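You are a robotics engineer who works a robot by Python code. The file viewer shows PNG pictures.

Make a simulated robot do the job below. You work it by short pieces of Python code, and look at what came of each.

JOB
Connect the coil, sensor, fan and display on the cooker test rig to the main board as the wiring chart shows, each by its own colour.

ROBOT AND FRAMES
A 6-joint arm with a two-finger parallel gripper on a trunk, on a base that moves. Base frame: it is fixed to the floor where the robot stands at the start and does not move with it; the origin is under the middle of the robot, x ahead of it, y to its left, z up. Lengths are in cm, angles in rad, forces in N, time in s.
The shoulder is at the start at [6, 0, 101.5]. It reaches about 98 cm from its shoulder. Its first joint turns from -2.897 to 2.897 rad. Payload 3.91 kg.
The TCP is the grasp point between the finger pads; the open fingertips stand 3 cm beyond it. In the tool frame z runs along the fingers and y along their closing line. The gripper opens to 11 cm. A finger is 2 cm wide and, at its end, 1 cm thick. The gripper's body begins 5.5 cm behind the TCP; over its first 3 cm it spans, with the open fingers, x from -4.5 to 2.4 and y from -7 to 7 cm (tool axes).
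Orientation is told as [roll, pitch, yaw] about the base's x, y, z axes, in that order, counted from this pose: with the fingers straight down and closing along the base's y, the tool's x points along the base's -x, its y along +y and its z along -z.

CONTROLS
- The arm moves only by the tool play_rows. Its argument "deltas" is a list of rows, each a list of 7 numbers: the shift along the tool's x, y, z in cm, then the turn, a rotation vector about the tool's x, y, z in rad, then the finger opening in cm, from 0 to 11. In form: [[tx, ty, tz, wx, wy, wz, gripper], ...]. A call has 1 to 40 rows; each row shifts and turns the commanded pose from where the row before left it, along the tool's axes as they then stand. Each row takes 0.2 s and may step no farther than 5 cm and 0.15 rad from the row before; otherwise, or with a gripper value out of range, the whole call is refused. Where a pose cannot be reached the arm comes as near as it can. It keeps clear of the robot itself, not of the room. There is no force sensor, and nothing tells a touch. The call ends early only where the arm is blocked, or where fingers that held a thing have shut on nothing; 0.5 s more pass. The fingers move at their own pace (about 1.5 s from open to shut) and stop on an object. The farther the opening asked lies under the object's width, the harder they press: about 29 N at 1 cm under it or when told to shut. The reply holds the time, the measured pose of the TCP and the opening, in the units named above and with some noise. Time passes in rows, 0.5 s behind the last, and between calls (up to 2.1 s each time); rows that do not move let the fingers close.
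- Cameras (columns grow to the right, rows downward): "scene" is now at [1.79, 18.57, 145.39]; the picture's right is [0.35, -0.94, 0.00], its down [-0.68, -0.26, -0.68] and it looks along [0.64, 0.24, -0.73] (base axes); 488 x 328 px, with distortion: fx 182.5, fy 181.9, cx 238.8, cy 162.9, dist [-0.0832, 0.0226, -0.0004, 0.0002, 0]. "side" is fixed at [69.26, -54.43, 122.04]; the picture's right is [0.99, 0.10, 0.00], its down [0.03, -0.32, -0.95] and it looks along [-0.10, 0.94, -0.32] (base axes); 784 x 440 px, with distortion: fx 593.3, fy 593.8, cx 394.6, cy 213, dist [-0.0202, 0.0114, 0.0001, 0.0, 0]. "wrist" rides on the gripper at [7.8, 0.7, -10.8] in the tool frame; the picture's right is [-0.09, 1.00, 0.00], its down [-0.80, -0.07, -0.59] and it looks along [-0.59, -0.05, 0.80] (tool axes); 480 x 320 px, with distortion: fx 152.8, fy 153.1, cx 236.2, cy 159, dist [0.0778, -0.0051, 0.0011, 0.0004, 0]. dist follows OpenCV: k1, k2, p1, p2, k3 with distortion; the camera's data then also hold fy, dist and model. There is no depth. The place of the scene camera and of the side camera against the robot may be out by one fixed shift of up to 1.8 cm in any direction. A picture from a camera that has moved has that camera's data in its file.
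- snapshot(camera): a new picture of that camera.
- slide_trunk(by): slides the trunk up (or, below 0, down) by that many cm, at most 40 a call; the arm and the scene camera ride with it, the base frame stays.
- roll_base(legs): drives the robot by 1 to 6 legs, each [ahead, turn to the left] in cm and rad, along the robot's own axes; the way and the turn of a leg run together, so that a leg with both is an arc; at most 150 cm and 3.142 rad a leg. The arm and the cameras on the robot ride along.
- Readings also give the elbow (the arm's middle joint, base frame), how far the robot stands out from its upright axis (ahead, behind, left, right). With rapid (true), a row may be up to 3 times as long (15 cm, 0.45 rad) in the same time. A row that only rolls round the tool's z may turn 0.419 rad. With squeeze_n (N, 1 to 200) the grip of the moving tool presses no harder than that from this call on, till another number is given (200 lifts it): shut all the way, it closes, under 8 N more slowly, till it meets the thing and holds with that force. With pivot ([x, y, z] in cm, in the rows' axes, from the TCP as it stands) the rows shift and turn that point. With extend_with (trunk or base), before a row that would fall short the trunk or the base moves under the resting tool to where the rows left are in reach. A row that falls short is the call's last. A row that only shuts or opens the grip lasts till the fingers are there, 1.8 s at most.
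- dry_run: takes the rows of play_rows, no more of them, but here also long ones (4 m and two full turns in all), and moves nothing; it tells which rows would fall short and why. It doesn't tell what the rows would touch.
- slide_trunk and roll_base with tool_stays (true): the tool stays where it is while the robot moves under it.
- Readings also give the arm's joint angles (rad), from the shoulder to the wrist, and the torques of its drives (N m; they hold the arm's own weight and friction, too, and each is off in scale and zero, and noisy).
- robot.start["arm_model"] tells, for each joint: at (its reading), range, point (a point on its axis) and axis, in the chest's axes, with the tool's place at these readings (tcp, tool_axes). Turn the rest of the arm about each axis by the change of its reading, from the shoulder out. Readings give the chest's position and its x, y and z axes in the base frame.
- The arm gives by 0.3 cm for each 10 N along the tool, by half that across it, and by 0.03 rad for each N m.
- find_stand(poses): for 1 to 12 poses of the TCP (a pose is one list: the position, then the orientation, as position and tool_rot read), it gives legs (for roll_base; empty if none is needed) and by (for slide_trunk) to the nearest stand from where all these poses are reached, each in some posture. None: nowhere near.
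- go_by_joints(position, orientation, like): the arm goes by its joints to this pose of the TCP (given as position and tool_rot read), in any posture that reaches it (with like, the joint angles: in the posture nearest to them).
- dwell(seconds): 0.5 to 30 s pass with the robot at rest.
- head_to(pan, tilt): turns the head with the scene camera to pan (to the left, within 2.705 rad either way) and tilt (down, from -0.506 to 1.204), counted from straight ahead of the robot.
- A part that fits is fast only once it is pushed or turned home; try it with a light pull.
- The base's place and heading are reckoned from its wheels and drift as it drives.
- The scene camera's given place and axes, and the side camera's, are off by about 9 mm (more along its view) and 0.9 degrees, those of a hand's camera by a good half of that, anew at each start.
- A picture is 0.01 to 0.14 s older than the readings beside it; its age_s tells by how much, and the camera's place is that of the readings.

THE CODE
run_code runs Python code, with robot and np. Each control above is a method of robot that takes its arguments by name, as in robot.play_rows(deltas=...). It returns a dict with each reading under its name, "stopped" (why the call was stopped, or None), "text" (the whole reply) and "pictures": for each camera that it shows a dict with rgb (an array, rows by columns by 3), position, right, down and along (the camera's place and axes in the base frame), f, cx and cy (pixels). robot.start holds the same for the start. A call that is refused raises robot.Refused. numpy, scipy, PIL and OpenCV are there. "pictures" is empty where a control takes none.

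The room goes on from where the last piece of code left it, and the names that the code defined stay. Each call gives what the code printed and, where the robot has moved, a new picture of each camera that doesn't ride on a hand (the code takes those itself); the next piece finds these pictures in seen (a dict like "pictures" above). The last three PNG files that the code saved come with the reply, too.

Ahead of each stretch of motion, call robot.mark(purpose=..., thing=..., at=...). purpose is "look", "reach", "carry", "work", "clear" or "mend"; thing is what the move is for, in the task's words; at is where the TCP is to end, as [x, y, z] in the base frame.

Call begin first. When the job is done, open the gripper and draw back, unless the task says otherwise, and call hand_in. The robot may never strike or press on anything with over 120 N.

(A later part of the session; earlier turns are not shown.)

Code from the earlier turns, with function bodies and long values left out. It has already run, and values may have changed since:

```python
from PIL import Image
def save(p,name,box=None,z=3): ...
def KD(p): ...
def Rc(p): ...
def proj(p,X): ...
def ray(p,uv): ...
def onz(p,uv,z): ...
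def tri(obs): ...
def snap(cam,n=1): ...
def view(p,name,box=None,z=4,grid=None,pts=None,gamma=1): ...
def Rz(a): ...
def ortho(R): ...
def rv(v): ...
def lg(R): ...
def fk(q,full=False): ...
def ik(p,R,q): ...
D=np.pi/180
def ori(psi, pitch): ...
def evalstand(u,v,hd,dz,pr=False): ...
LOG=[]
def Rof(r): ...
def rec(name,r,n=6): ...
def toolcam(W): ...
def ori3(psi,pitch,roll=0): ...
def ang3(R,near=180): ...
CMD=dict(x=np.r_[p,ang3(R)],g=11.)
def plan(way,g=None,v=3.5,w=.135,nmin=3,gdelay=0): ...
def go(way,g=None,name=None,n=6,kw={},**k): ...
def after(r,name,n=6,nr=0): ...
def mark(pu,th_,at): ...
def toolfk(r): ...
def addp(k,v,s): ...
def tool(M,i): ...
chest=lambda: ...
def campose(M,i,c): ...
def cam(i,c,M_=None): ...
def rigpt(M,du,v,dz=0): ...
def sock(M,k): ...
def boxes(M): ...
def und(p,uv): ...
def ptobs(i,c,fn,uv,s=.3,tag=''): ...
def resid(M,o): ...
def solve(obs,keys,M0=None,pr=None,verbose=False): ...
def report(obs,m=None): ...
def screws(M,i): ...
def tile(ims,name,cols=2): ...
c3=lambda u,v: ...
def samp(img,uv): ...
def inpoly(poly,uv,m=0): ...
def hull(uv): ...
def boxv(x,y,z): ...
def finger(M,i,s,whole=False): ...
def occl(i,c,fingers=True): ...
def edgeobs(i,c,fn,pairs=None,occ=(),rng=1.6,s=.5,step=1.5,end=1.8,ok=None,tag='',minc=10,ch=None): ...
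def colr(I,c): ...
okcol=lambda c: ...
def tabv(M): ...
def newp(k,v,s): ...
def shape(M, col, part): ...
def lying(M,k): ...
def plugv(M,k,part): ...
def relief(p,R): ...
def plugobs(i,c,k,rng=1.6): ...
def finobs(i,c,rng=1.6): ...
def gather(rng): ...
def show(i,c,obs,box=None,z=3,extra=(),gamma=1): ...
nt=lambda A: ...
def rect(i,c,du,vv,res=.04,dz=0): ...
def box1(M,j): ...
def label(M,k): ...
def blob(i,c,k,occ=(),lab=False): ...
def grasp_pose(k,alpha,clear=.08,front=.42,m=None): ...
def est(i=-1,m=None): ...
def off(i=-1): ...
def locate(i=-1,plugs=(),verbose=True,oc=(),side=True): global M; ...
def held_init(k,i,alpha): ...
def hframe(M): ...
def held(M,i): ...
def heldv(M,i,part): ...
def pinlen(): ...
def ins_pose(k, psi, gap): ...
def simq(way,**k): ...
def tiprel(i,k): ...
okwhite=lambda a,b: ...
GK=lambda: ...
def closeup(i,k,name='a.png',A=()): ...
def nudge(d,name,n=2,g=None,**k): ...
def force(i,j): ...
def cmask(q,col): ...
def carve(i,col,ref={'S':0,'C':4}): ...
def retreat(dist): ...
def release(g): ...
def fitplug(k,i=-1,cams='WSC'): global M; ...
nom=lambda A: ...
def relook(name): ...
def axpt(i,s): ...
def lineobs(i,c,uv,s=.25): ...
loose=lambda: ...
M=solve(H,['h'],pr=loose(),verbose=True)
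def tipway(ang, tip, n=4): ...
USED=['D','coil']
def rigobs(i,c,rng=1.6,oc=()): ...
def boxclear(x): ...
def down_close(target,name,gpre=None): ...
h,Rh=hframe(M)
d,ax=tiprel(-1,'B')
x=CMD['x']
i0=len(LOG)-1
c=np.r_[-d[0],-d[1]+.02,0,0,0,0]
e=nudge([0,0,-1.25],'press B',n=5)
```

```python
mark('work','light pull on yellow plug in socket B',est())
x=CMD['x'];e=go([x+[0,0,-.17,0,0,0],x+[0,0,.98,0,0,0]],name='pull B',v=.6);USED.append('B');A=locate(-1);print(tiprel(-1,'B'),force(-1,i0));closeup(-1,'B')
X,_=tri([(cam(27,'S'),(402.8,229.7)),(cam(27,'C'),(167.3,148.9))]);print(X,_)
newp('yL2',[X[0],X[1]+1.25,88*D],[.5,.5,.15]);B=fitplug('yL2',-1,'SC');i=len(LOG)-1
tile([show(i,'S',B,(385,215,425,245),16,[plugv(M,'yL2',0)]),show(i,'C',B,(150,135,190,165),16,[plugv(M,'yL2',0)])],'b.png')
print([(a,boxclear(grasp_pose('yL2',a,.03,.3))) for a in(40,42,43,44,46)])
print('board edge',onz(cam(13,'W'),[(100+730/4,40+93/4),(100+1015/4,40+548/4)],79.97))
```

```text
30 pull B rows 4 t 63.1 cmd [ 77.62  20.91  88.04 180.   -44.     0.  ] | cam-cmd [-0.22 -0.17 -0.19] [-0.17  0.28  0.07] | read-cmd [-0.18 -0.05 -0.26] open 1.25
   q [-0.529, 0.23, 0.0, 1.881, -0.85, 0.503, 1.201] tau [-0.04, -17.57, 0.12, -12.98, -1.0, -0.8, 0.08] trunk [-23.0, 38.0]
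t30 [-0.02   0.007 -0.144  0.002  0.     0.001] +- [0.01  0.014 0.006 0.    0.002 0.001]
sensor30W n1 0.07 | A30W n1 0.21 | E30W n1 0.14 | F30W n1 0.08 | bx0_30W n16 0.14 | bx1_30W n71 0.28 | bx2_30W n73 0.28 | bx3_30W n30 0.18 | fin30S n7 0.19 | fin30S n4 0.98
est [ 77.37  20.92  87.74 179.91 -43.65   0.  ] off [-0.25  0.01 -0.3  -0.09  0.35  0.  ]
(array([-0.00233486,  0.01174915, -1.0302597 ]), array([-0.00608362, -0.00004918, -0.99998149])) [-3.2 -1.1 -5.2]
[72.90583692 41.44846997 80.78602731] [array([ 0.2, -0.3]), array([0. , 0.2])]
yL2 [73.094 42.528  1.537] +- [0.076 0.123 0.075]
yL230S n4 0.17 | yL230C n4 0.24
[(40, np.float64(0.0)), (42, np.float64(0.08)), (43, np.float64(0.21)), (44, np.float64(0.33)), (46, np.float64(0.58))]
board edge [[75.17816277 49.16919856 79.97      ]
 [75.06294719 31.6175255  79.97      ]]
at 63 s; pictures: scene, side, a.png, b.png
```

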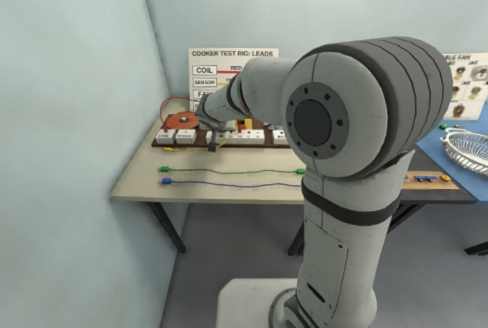

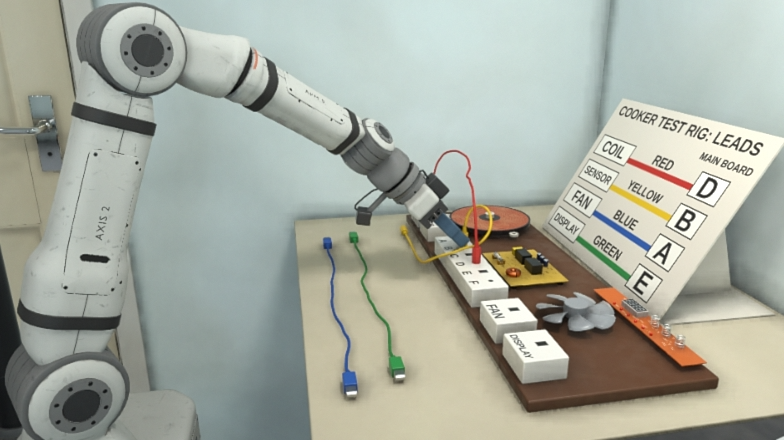

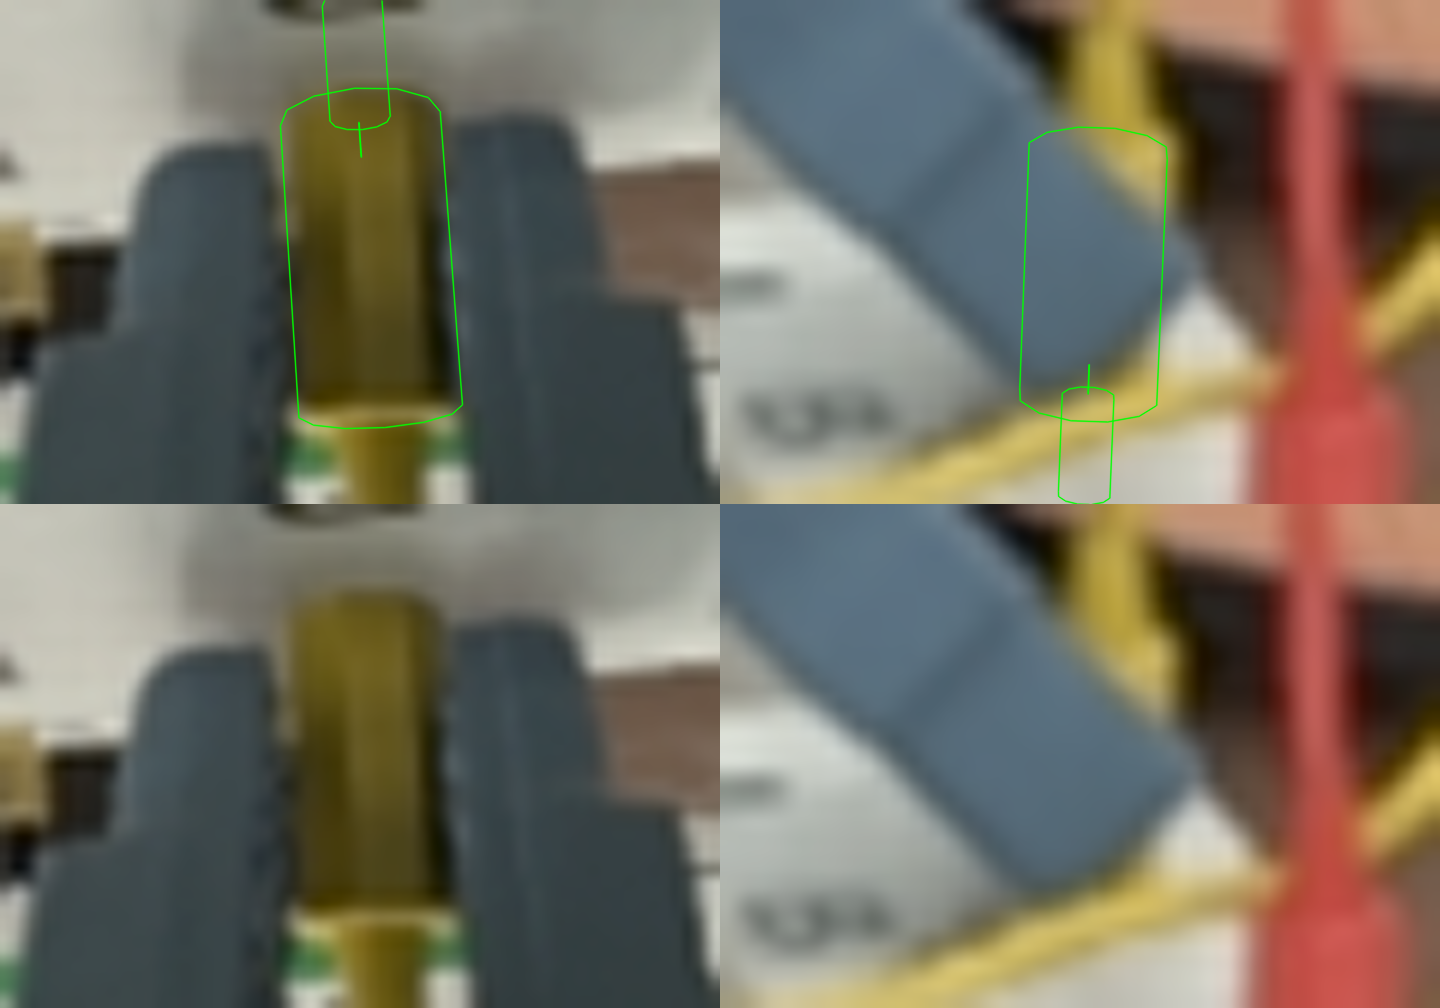

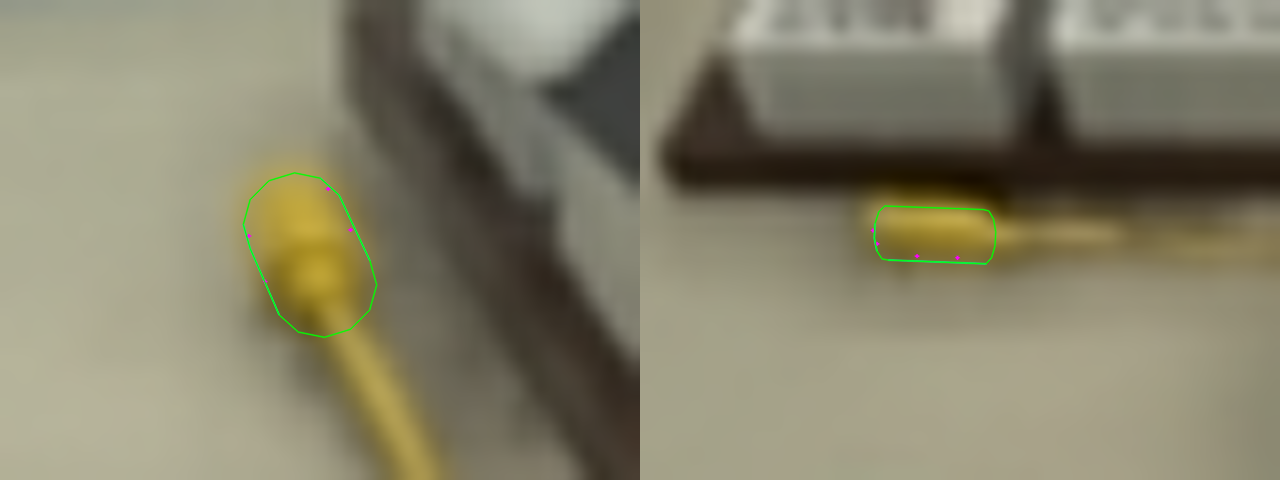

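```python
G=grasp_pose('yL2',44,.06,.3);print(G.round(2))
o_=np.array([-.22,0,-.05,0,0,0])
way=[retreat(5),[68.5,29,93,140,0,0],G-o_+[-1.5,-1,5.5,4,-3,0],G-o_+[-.4,0,2.0,0,0,0]]
P=simq(way)
mark('clear','yellow plug in socket B',way[0]);release(2.2)
mark('reach','yellow lead, left plug',G)
e=go(way,name='pre yL');A=locate(-1,['bL','gL']);B=fitplug('yL2',-1,'W');i=len(LOG)-1
G=grasp_pose('yL2',44,.06,.3);print('to go',(G-est()).round(2))
Image.fromarray(show(i,'W',A+B,(140,40,380,200),6)).save('a.png');view(e['S'],'b.png',(340,130,520,280),6);view(e['W'],'c.png',(200,60,320,190),8,10,gamma=.7)
```

```text
[72.99 39.38 82.83 88.05 46.    0.  ]
rows 21 margin 0.58 min|q6| 0.5 max dq 0.14 max v 42.3 max u 79.5 min z 82.08 min z over rig 83.52 end q [-0.5   0.49  0.    1.6   0.97  0.84  1.52]
open 2.17 None
31 pre yL rows 21 t 68.5 cmd [72.81 39.38 84.88 88.05 46.    0.  ] | cam-cmd [-0.04 -0.32 -0.22] [-0.11  0.09  0.23] | read-cmd [-0.23 -0.23  0.02] open 2.17
   q [-0.501, 0.482, 0.0, 1.611, 0.977, 0.834, 1.517] tau [0.04, -18.9, 0.39, -9.05, 0.5, 0.05, 0.0] trunk [-23.0, 38.0]
t31 [ 0.014 -0.069  0.051  0.001 -0.003 -0.001] +- [0.013 0.009 0.014 0.002 0.001 0.001]
bx0_31W n83 0.27 | bx1_31W n24 0.13 | fin31S n3 0.24 | bL31W n35 0.26 | bLm31W n16 0.15 | gL31W n44 0.20 | gLm31W n8 0.17
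est [72.47 39.19 84.75 87.99 46.11  0.12] off [-0.34 -0.19 -0.14 -0.06  0.11  0.12]
yL2 [73.109 42.755  1.486] +- [0.025 0.023 0.018]
yL231W n19 0.19 | yL2m31W n3 0.53
to go [ 0.37  0.43 -1.91 -2.84 -0.11 -0.12]
at 68 s; pictures: scene, side, a.png, b.png, c.png
```

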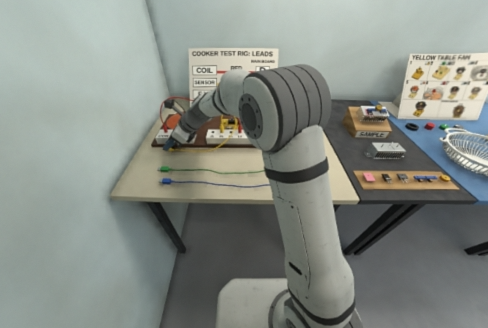

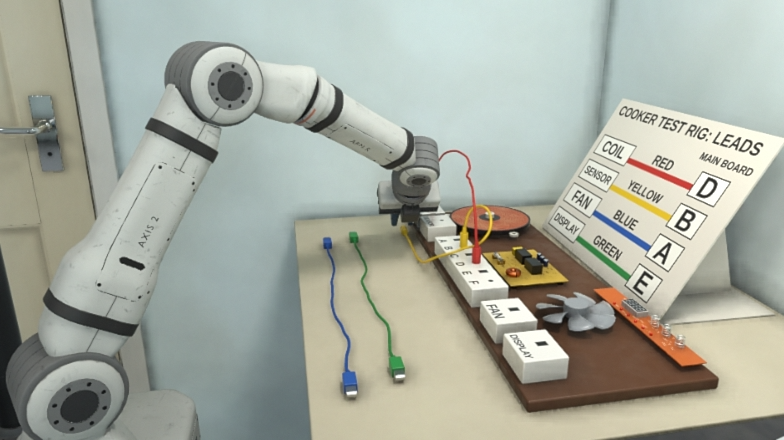

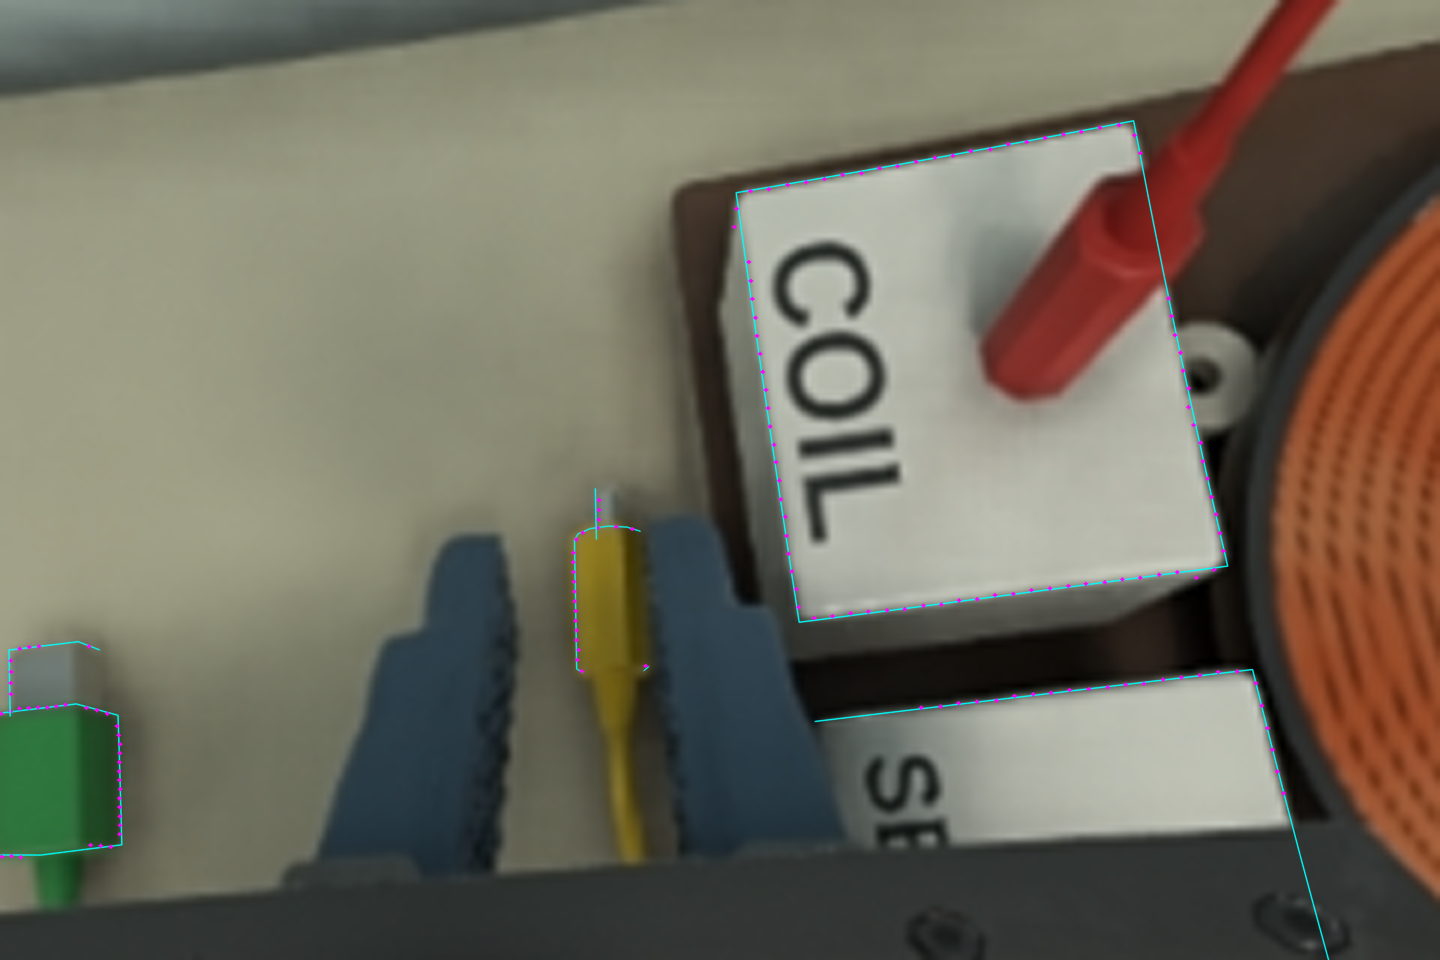

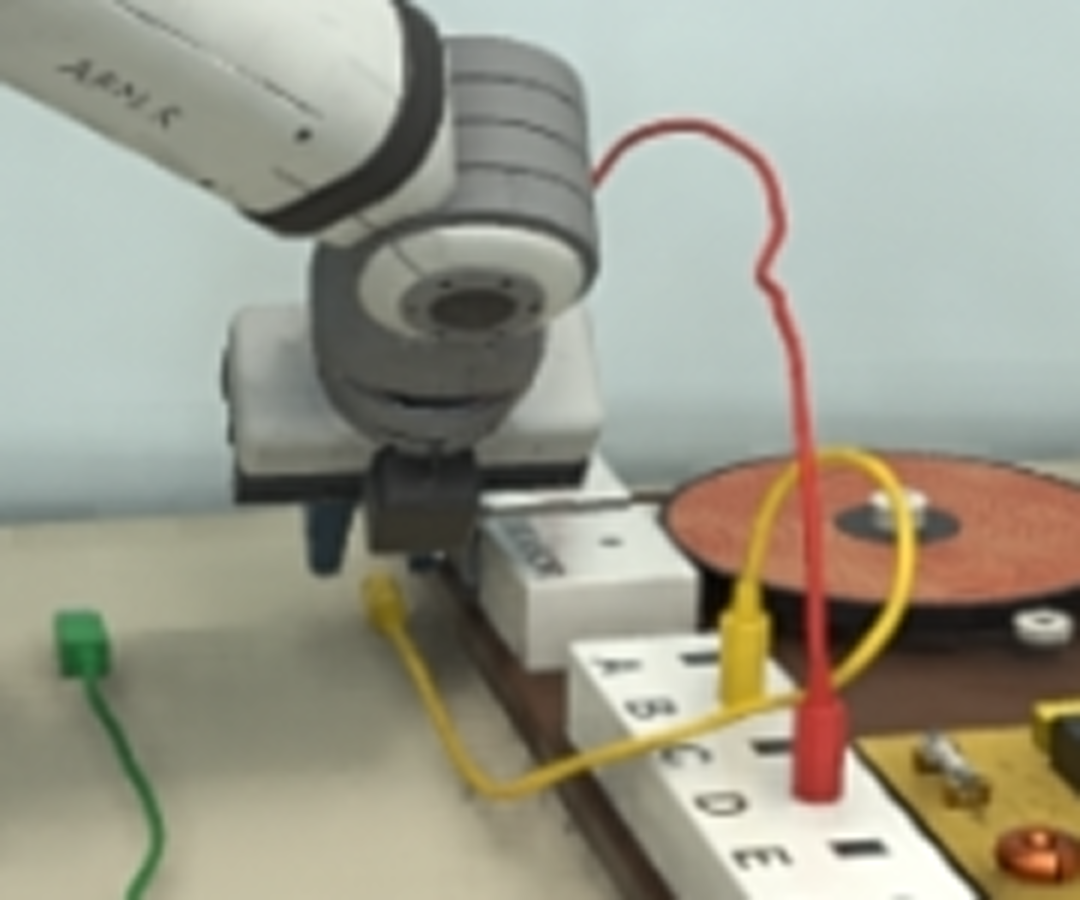

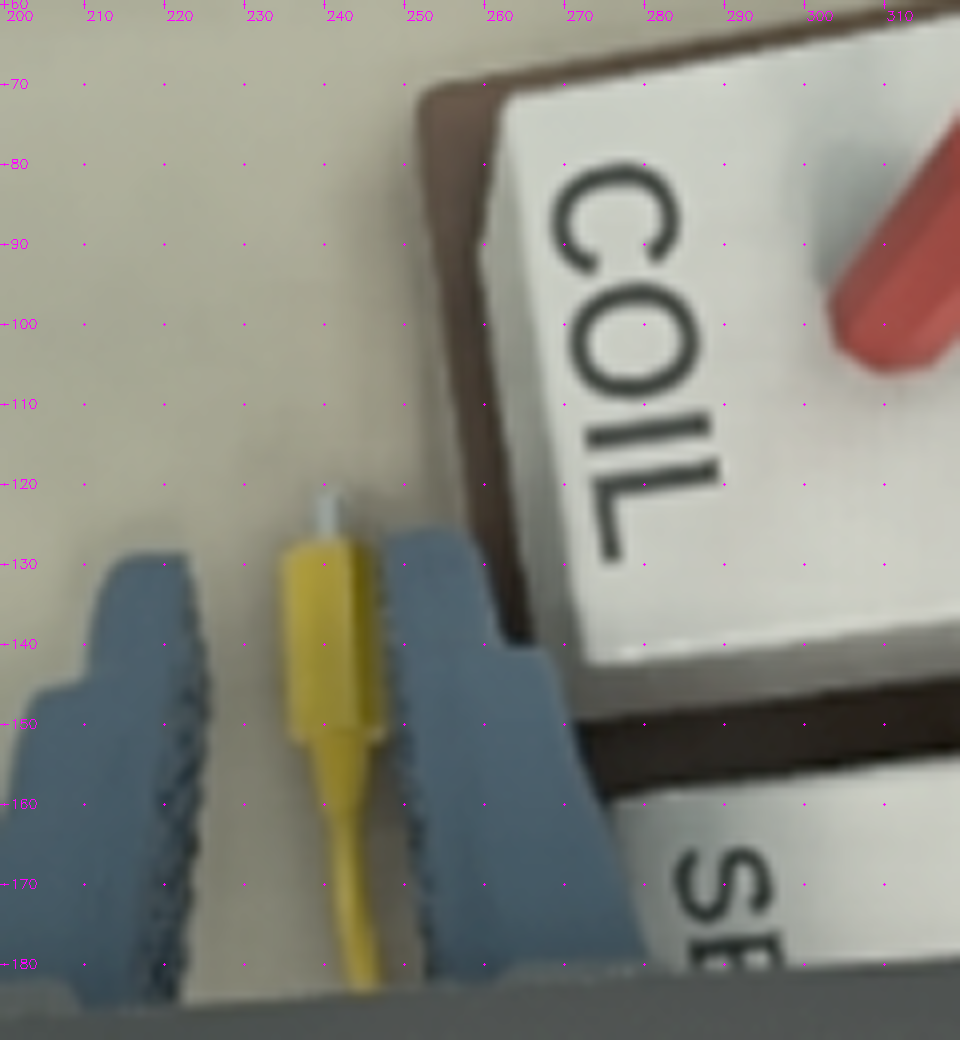

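```python
q=cam(31,'W');print('board foot',onz(q,[(258,122),(254,92)],79.97).round(2),'as top',onz(q,[(258,122)],81.2).round(2),'box foot',onz(q,[(264.6,130),(259.3,91)],81.4).round(2),box1(M,0).round(2))
a=M['yL2'][2];al=np.array([np.cos(a),np.sin(a),0]);la=np.array([-np.sin(a),np.cos(a),0])
G=grasp_pose('yL2',44,.05,.3);G2=G.copy();G2[:3]+=.22*la
R=ori3(*G2[3:]);o=2.17/2
print('tip outer u',(boxv((-1,1),(o,o+1.03),(.3,3))@R.T+G2[:3])[:,0].max().round(2),'thick outer',(boxv((-1,1),(o,o+1.55),(-4.6,.3))@R.T+G2[:3])[:,[0,2]].round(2).tolist(),boxclear(G2))
print((G2-est()).round(2))
```

```text
board foot [[75.16 43.62 79.97]
 [75.13 47.38 79.97]] as top [[75.01 43.13 81.2 ]] box foot [[75.56 42.08 81.4 ]
 [75.54 46.53 81.4 ]] [[75.59 39.82 84.44]
 [81.19 39.89 84.44]
 [81.11 46.48 84.44]
 [75.51 46.41 84.44]]
tip outer u 74.97 thick outer [[73.37, 85.3], [73.66, 81.9], [74.91, 85.3], [75.21, 81.9], [73.48, 86.74], [73.78, 83.34], [75.03, 86.74], [75.33, 83.34]] 0.35
[ 0.15  0.45 -1.92 -2.84 -0.11 -0.12]
at 68 s; pictures: none, as the robot has not moved
```

```python
G2[:3]+=.04*la;d=G2-est();d[4:]=0;x=CMD['x'];d[2]-=.1
rows,P=plan([x+d*[1,1,.35,1,0,0],x+d],nmin=4);rows+=[[0]*6+[2.2],[0]*7]
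r=robot.play_rows(deltas=rows);CMD['x']=P[-1].copy();CMD['g']=0;print(r['stopped'])
e=after(r,'grip yL');A=locate(-1,['bL','gL']);i=len(LOG)-1;print((G2-est()).round(2),force(-1,-2))
held_init('yL2',i,44)
Image.fromarray(show(i,'W',A,(180,95,300,195),10,[heldv(M,i,0),heldv(M,i,1)],gamma=.7)).save('a.png')
```

```text
None
32 grip yL rows 0 t 70.2 cmd [72.92 39.83 82.86 85.21 46.    0.  ] | cam-cmd [-0.02 -0.31 -0.16] [ 0.22  0.3  -0.14] | read-cmd [-0.02 -0.03 -0.  ] open 1.26
   q [-0.513, 0.501, 0.0, 1.641, 1.03, 0.761, 1.487] tau [0.07, -19.12, 0.05, -8.82, 0.44, -0.04, 0.04] trunk [-23.0, 38.0]
t32 [-0.067 -0.048  0.035  0.002 -0.004  0.001] +- [0.009 0.007 0.01  0.002 0.001 0.001]
bx0_32W n89 0.26 | bx1_32W n27 0.16 | bL32W n53 0.29 | bLm32W n21 0.42 | gL32W n42 0.17 | gLm32W n15 0.34
est [72.72 39.75 82.75 85.39 46.49 -0.3 ] off [-0.2  -0.08 -0.12  0.18  0.49 -0.3 ]
[-0.13 -0.11  0.08 -0.23 -0.49  0.3 ] [-0.1  0.3 -0. ]
h [0.538 0.    3.665 0.768 0.   ]
at 70 s; pictures: scene, side, a.png
```

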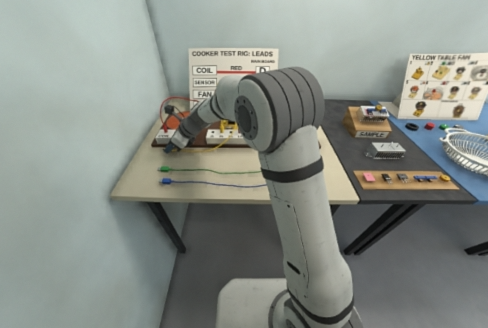

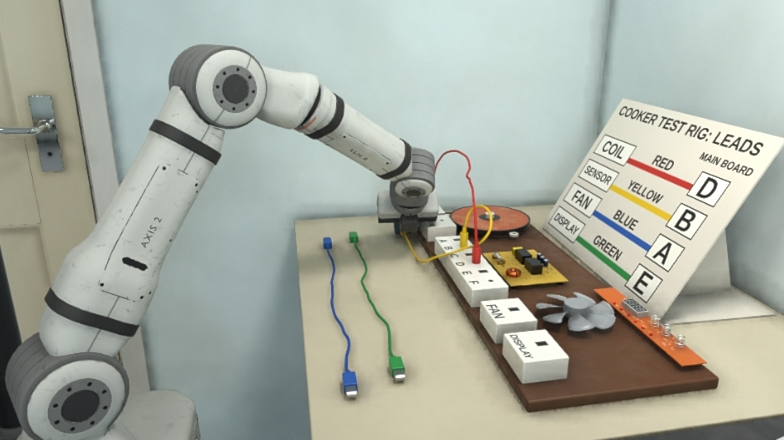

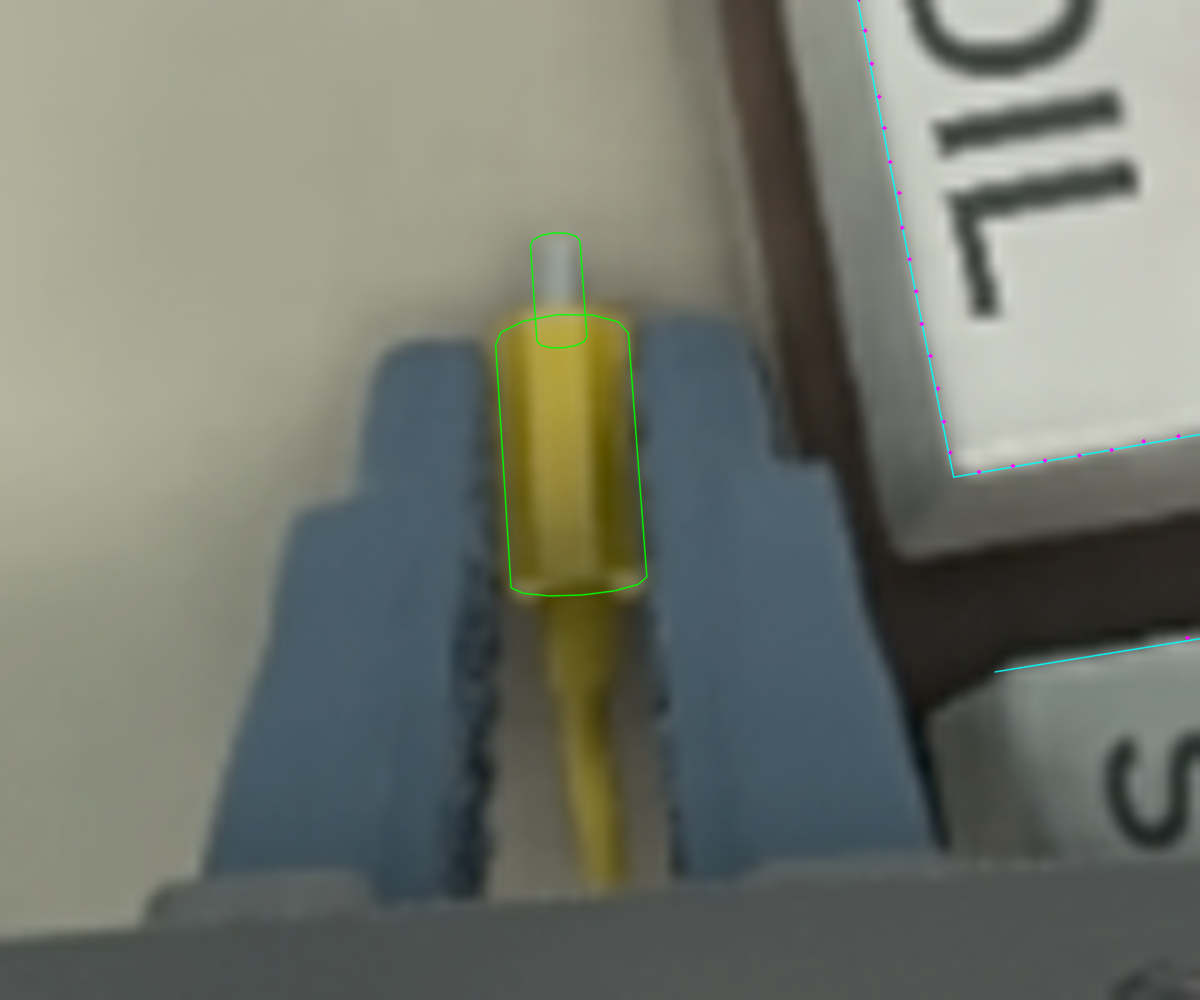

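```python
T=ins_pose('sensor',178,.7);print(T.round(2))
o_=np.array([-.3,.06,-.05,0,0,0]);x=CMD['x']
way=[[x[0]-.8,x[1]-.1,x[2]+3.5,x[3]+1,44,0],[70,37,92,130,2,0],T+[-3.5,0,1.7,-5,6,0]-o_,T+[-.5,0,.8,0,0,0]-o_,T-o_]
P=simq(way)
mark('carry','yellow lead plug to sensor socket',ins_pose('sensor',178,-1))
e=go(way,name='over sensor');e=relook('over sensor 2');A=locate(-1);print(tiprel(-1,'sensor'));closeup(-1,'sensor');Image.fromarray(show(len(LOG)-1,'W',A,(0,0,480,260),3)).save('b.png');view(e['S'],'c.png',(380,130,520,280),7)
```

```text
[ 77.09  35.23  89.28 178.   -44.     0.  ]
rows 20 margin 0.54 min|q6| 0.76 max dq 0.16 max v 46.0 max u 80.3 min z 81.38 min z over rig 86.33 end q [-0.76  0.43  0.    1.55 -0.82  0.76  1.31]
33 over sensor rows 20 t 74.7 cmd [ 77.39  35.17  89.33 178.   -44.     0.  ] | cam-cmd [-0.2  -0.11 -0.04] [-0.07 -0.06  0.04] | read-cmd [-0.25  0.12 -0.07] open 1.25
   q [-0.764, 0.426, 0.0, 1.555, -0.826, 0.764, 1.319] tau [-0.3, -18.04, 0.21, -9.61, -0.43, -0.06, -0.05] trunk [-23.0, 38.0]
t34 [-0.043 -0.047 -0.096  0.001  0.003  0.003] +- [0.018 0.018 0.01  0.001 0.002 0.002]
sensor34W n1 0.56 | A34W n1 0.22 | bx0_34W n70 0.22 | bx1_34W n57 0.30 | bx2_34W n39 0.20 | fin34S n10 0.34 | fin34S n5 0.80
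est [ 77.06  35.28  89.18 178.1  -43.95  -0.01] off [-0.34  0.11 -0.15  0.1   0.05 -0.01]
(array([-0.03855399,  0.05533596,  0.59555636]), array([-0.00085587,  0.0002853 , -0.99999959]))
at 75 s; pictures: scene, side, a.png, b.png, c.png
```

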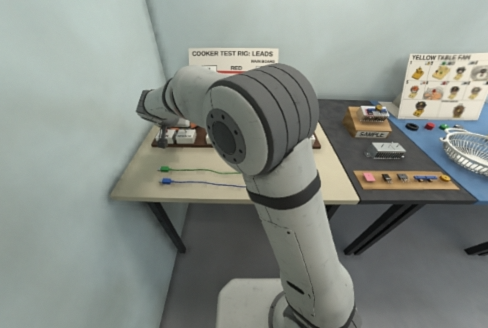

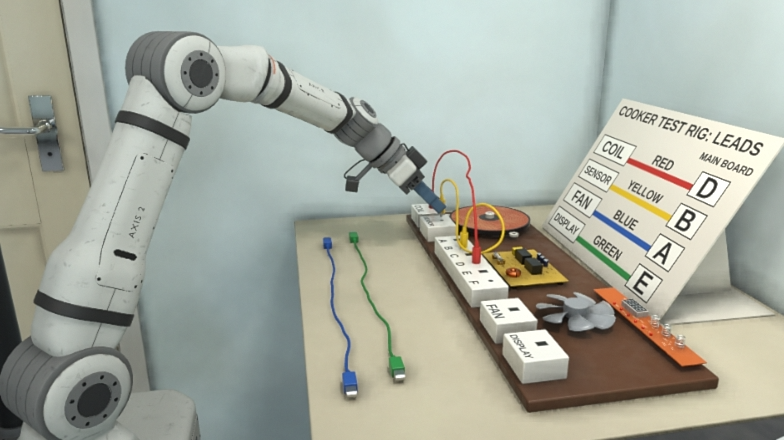

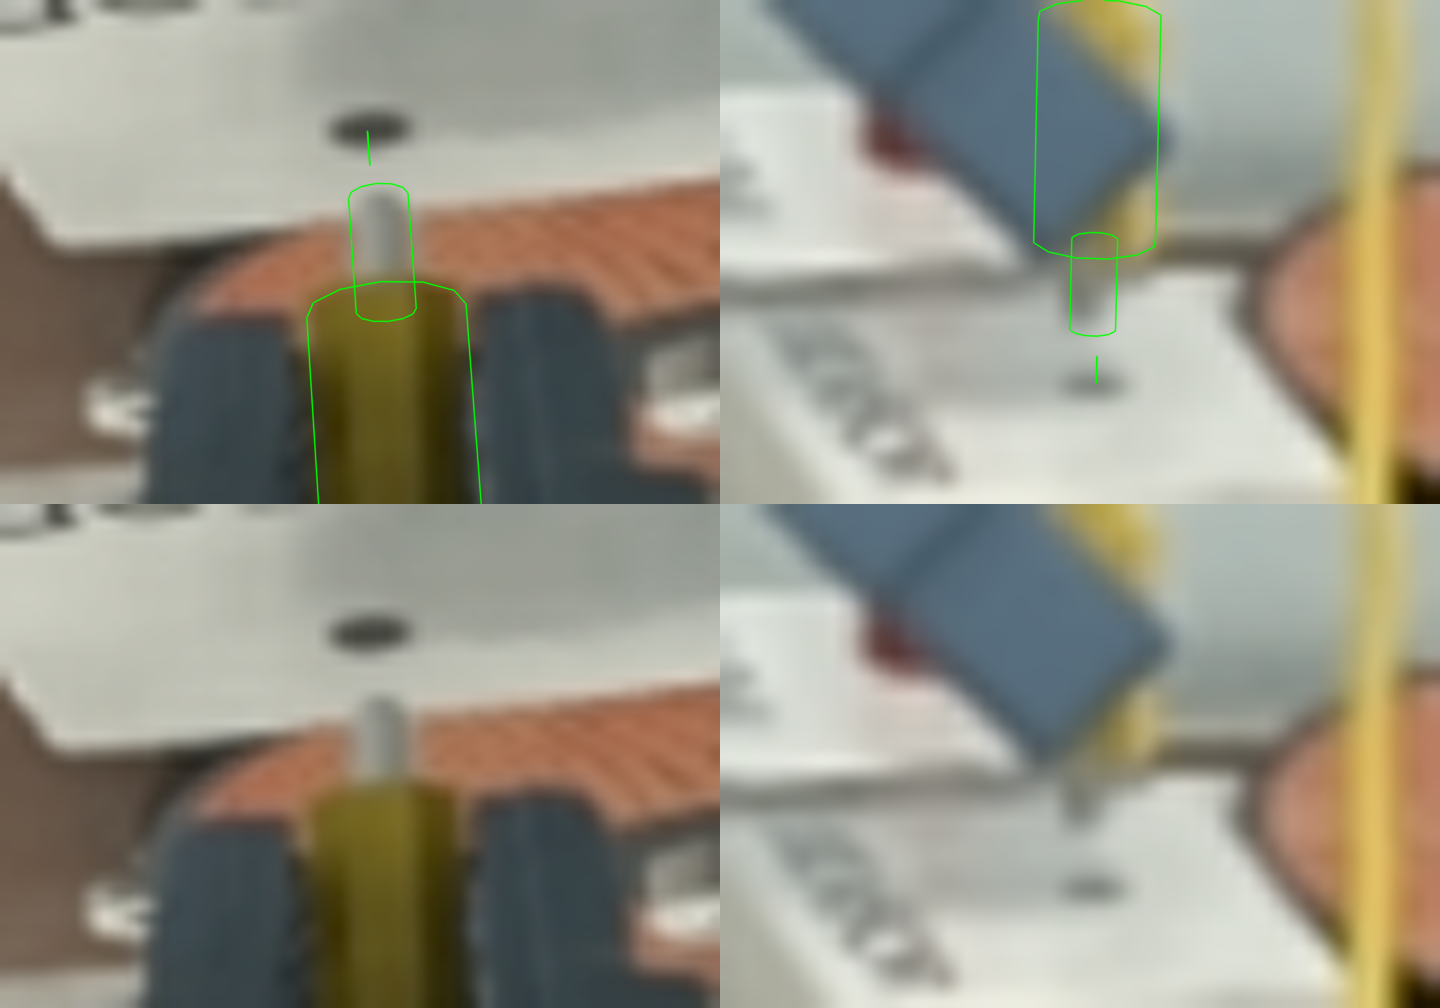

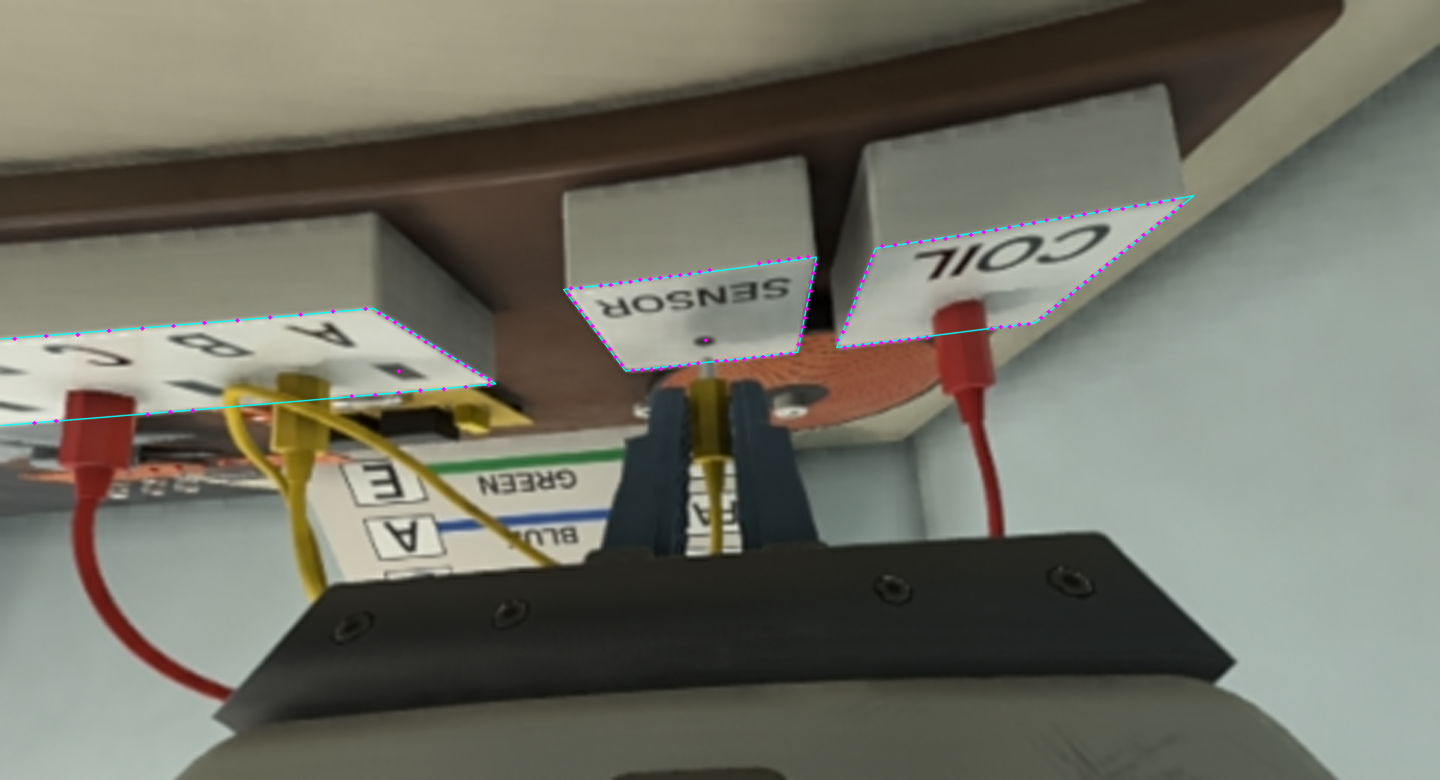

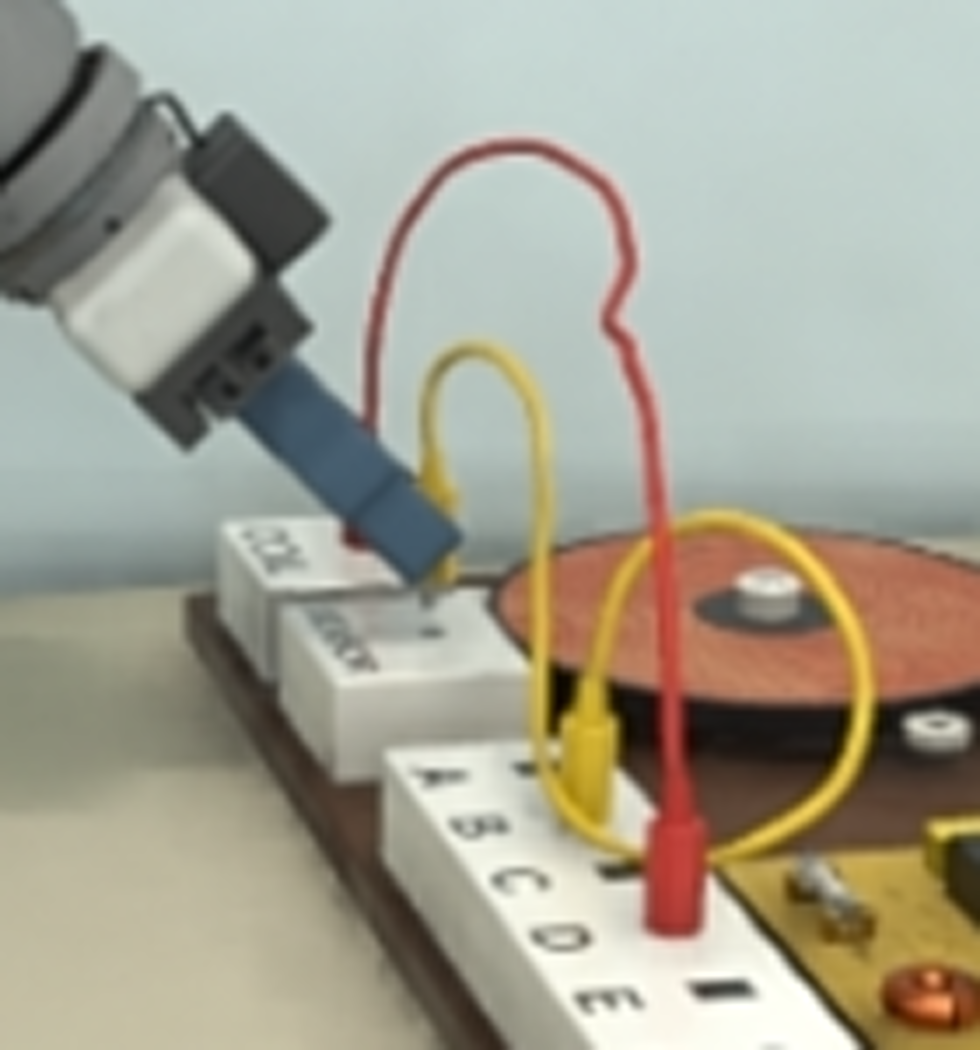

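```python
h,Rh=hframe(M);M['h'][:3]+=.085*Rh[:,2];d,ax=tiprel(-1,'sensor');print(d);x=CMD['x'];i0=len(LOG)-1
mark('work','press yellow plug home in sensor socket',ins_pose('sensor',178,-1))
c=np.r_[-d[0],-d[1]+.01,0,0,0,0]
e=go([x+c+[0,0,-.35,0,0,0],x+c+[0,0,-1.2,0,0,0]],name='start sensor',v=.4);USED.append('sensor');A=locate(-1);print(tiprel(-1,'sensor'),force(-1,i0));closeup(-1,'sensor')
```

```text
[-0.12350714  0.05815686  0.59562987]
35 start sensor rows 5 t 75.9 cmd [ 77.52  35.12  88.13 178.   -44.     0.  ] | cam-cmd [-0.21 -0.06  0.13] [ 0.05 -0.12 -0.13] | read-cmd [-0.14  0.19  0.14] open 1.25
   q [-0.759, 0.435, 0.0, 1.571, -0.843, 0.742, 1.34] tau [2.38, -15.58, 0.25, -7.41, -0.54, 0.18, 0.08] trunk [-23.0, 38.0]
t35 [-0.046  0.02   0.045  0.002  0.002  0.002] +- [0.018 0.018 0.01  0.001 0.002 0.002]
A35W n1 0.18 | bx0_35W n70 0.19 | bx1_35W n39 0.38 | bx2_35W n37 0.23 | fin35S n10 0.37 | fin35S n6 0.81
est [ 77.26  35.2   88.24 178.17 -43.96  -0.17] off [-0.26  0.08  0.12  0.17  0.04 -0.17]
(array([ 0.07572948, -0.00266907, -0.33515528]), array([-0.00066258,  0.00292881, -0.99999549])) [-3.9  1.8  4.2]
at 76 s; pictures: scene, side, a.png
```

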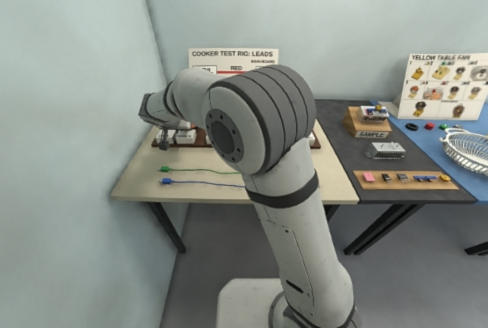

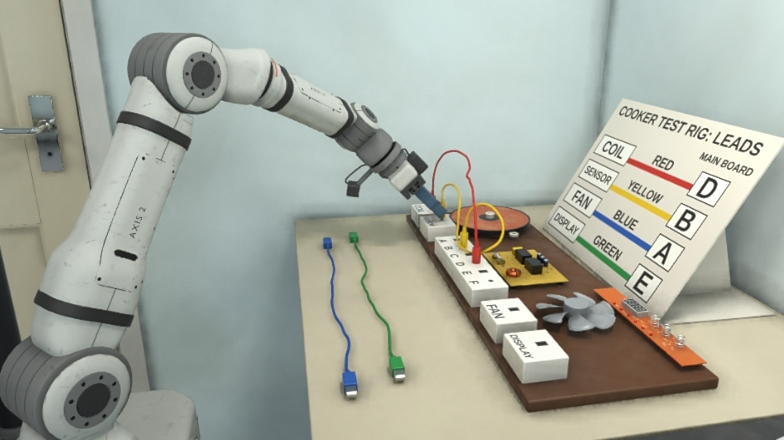

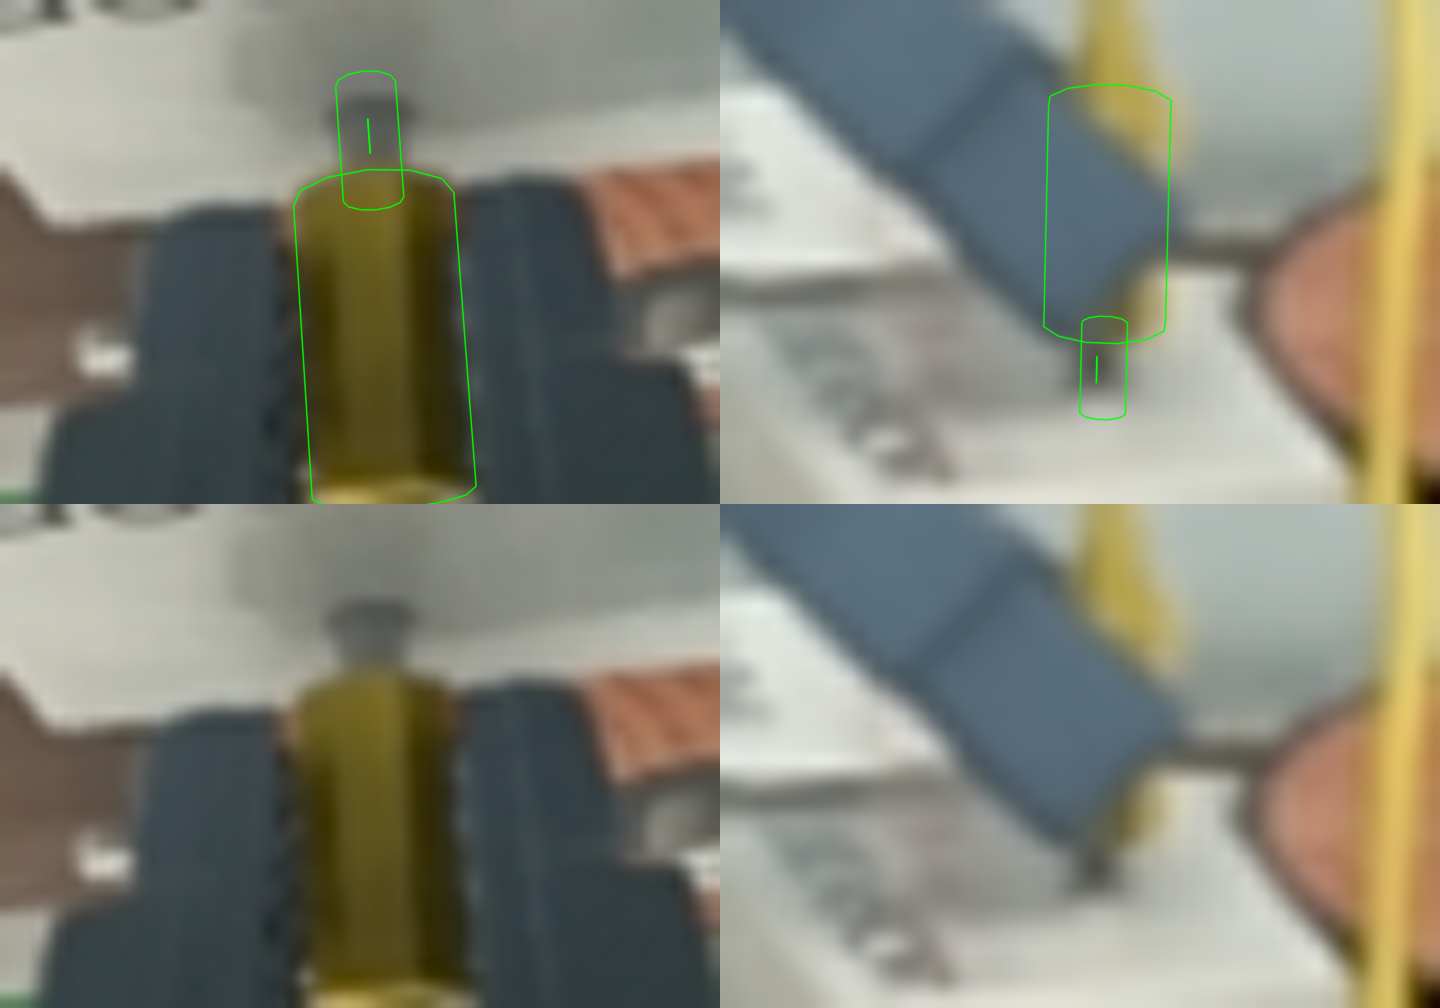

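```python
e=nudge([-.06,.02,-1.35],'press sensor',n=5);A=locate(-1);print(tiprel(-1,'sensor'),force(-1,i0));closeup(-1,'sensor')
```

```text
36 press sensor rows 5 t 77.1 cmd [ 77.46  35.14  86.78 178.   -44.     0.  ] | cam-cmd [-0.12 -0.03  0.7 ] [-0.04 -1.04 -0.09] | read-cmd [-0.15  0.16  0.92] open 1.25
   q [-0.764, 0.442, 0.0, 1.588, -0.885, 0.728, 1.388] tau [0.13, -8.13, 0.4, -1.72, 1.06, 0.08, 0.03] trunk [-23.0, 38.0]
t36 [-0.097 -0.072  0.109  0.     0.002  0.001] +- [0.02  0.019 0.009 0.001 0.002 0.002]
A36W n1 0.07 | bx0_36W n66 0.19 | bx1_36W n28 0.41 | bx2_36W n31 0.22 | fin36S n7 0.38 | fin36S n4 0.83
est [ 77.17  35.24  87.53 178.05 -44.76  -0.06] off [-0.29  0.1   0.75  0.05 -0.76 -0.06]
(array([ 0.04652597,  0.01691641, -1.02370802]), array([ 0.01332883,  0.00052036, -0.99991103])) [-1.2 -0.4 15.6]
at 77 s; pictures: scene, side, a.png
```

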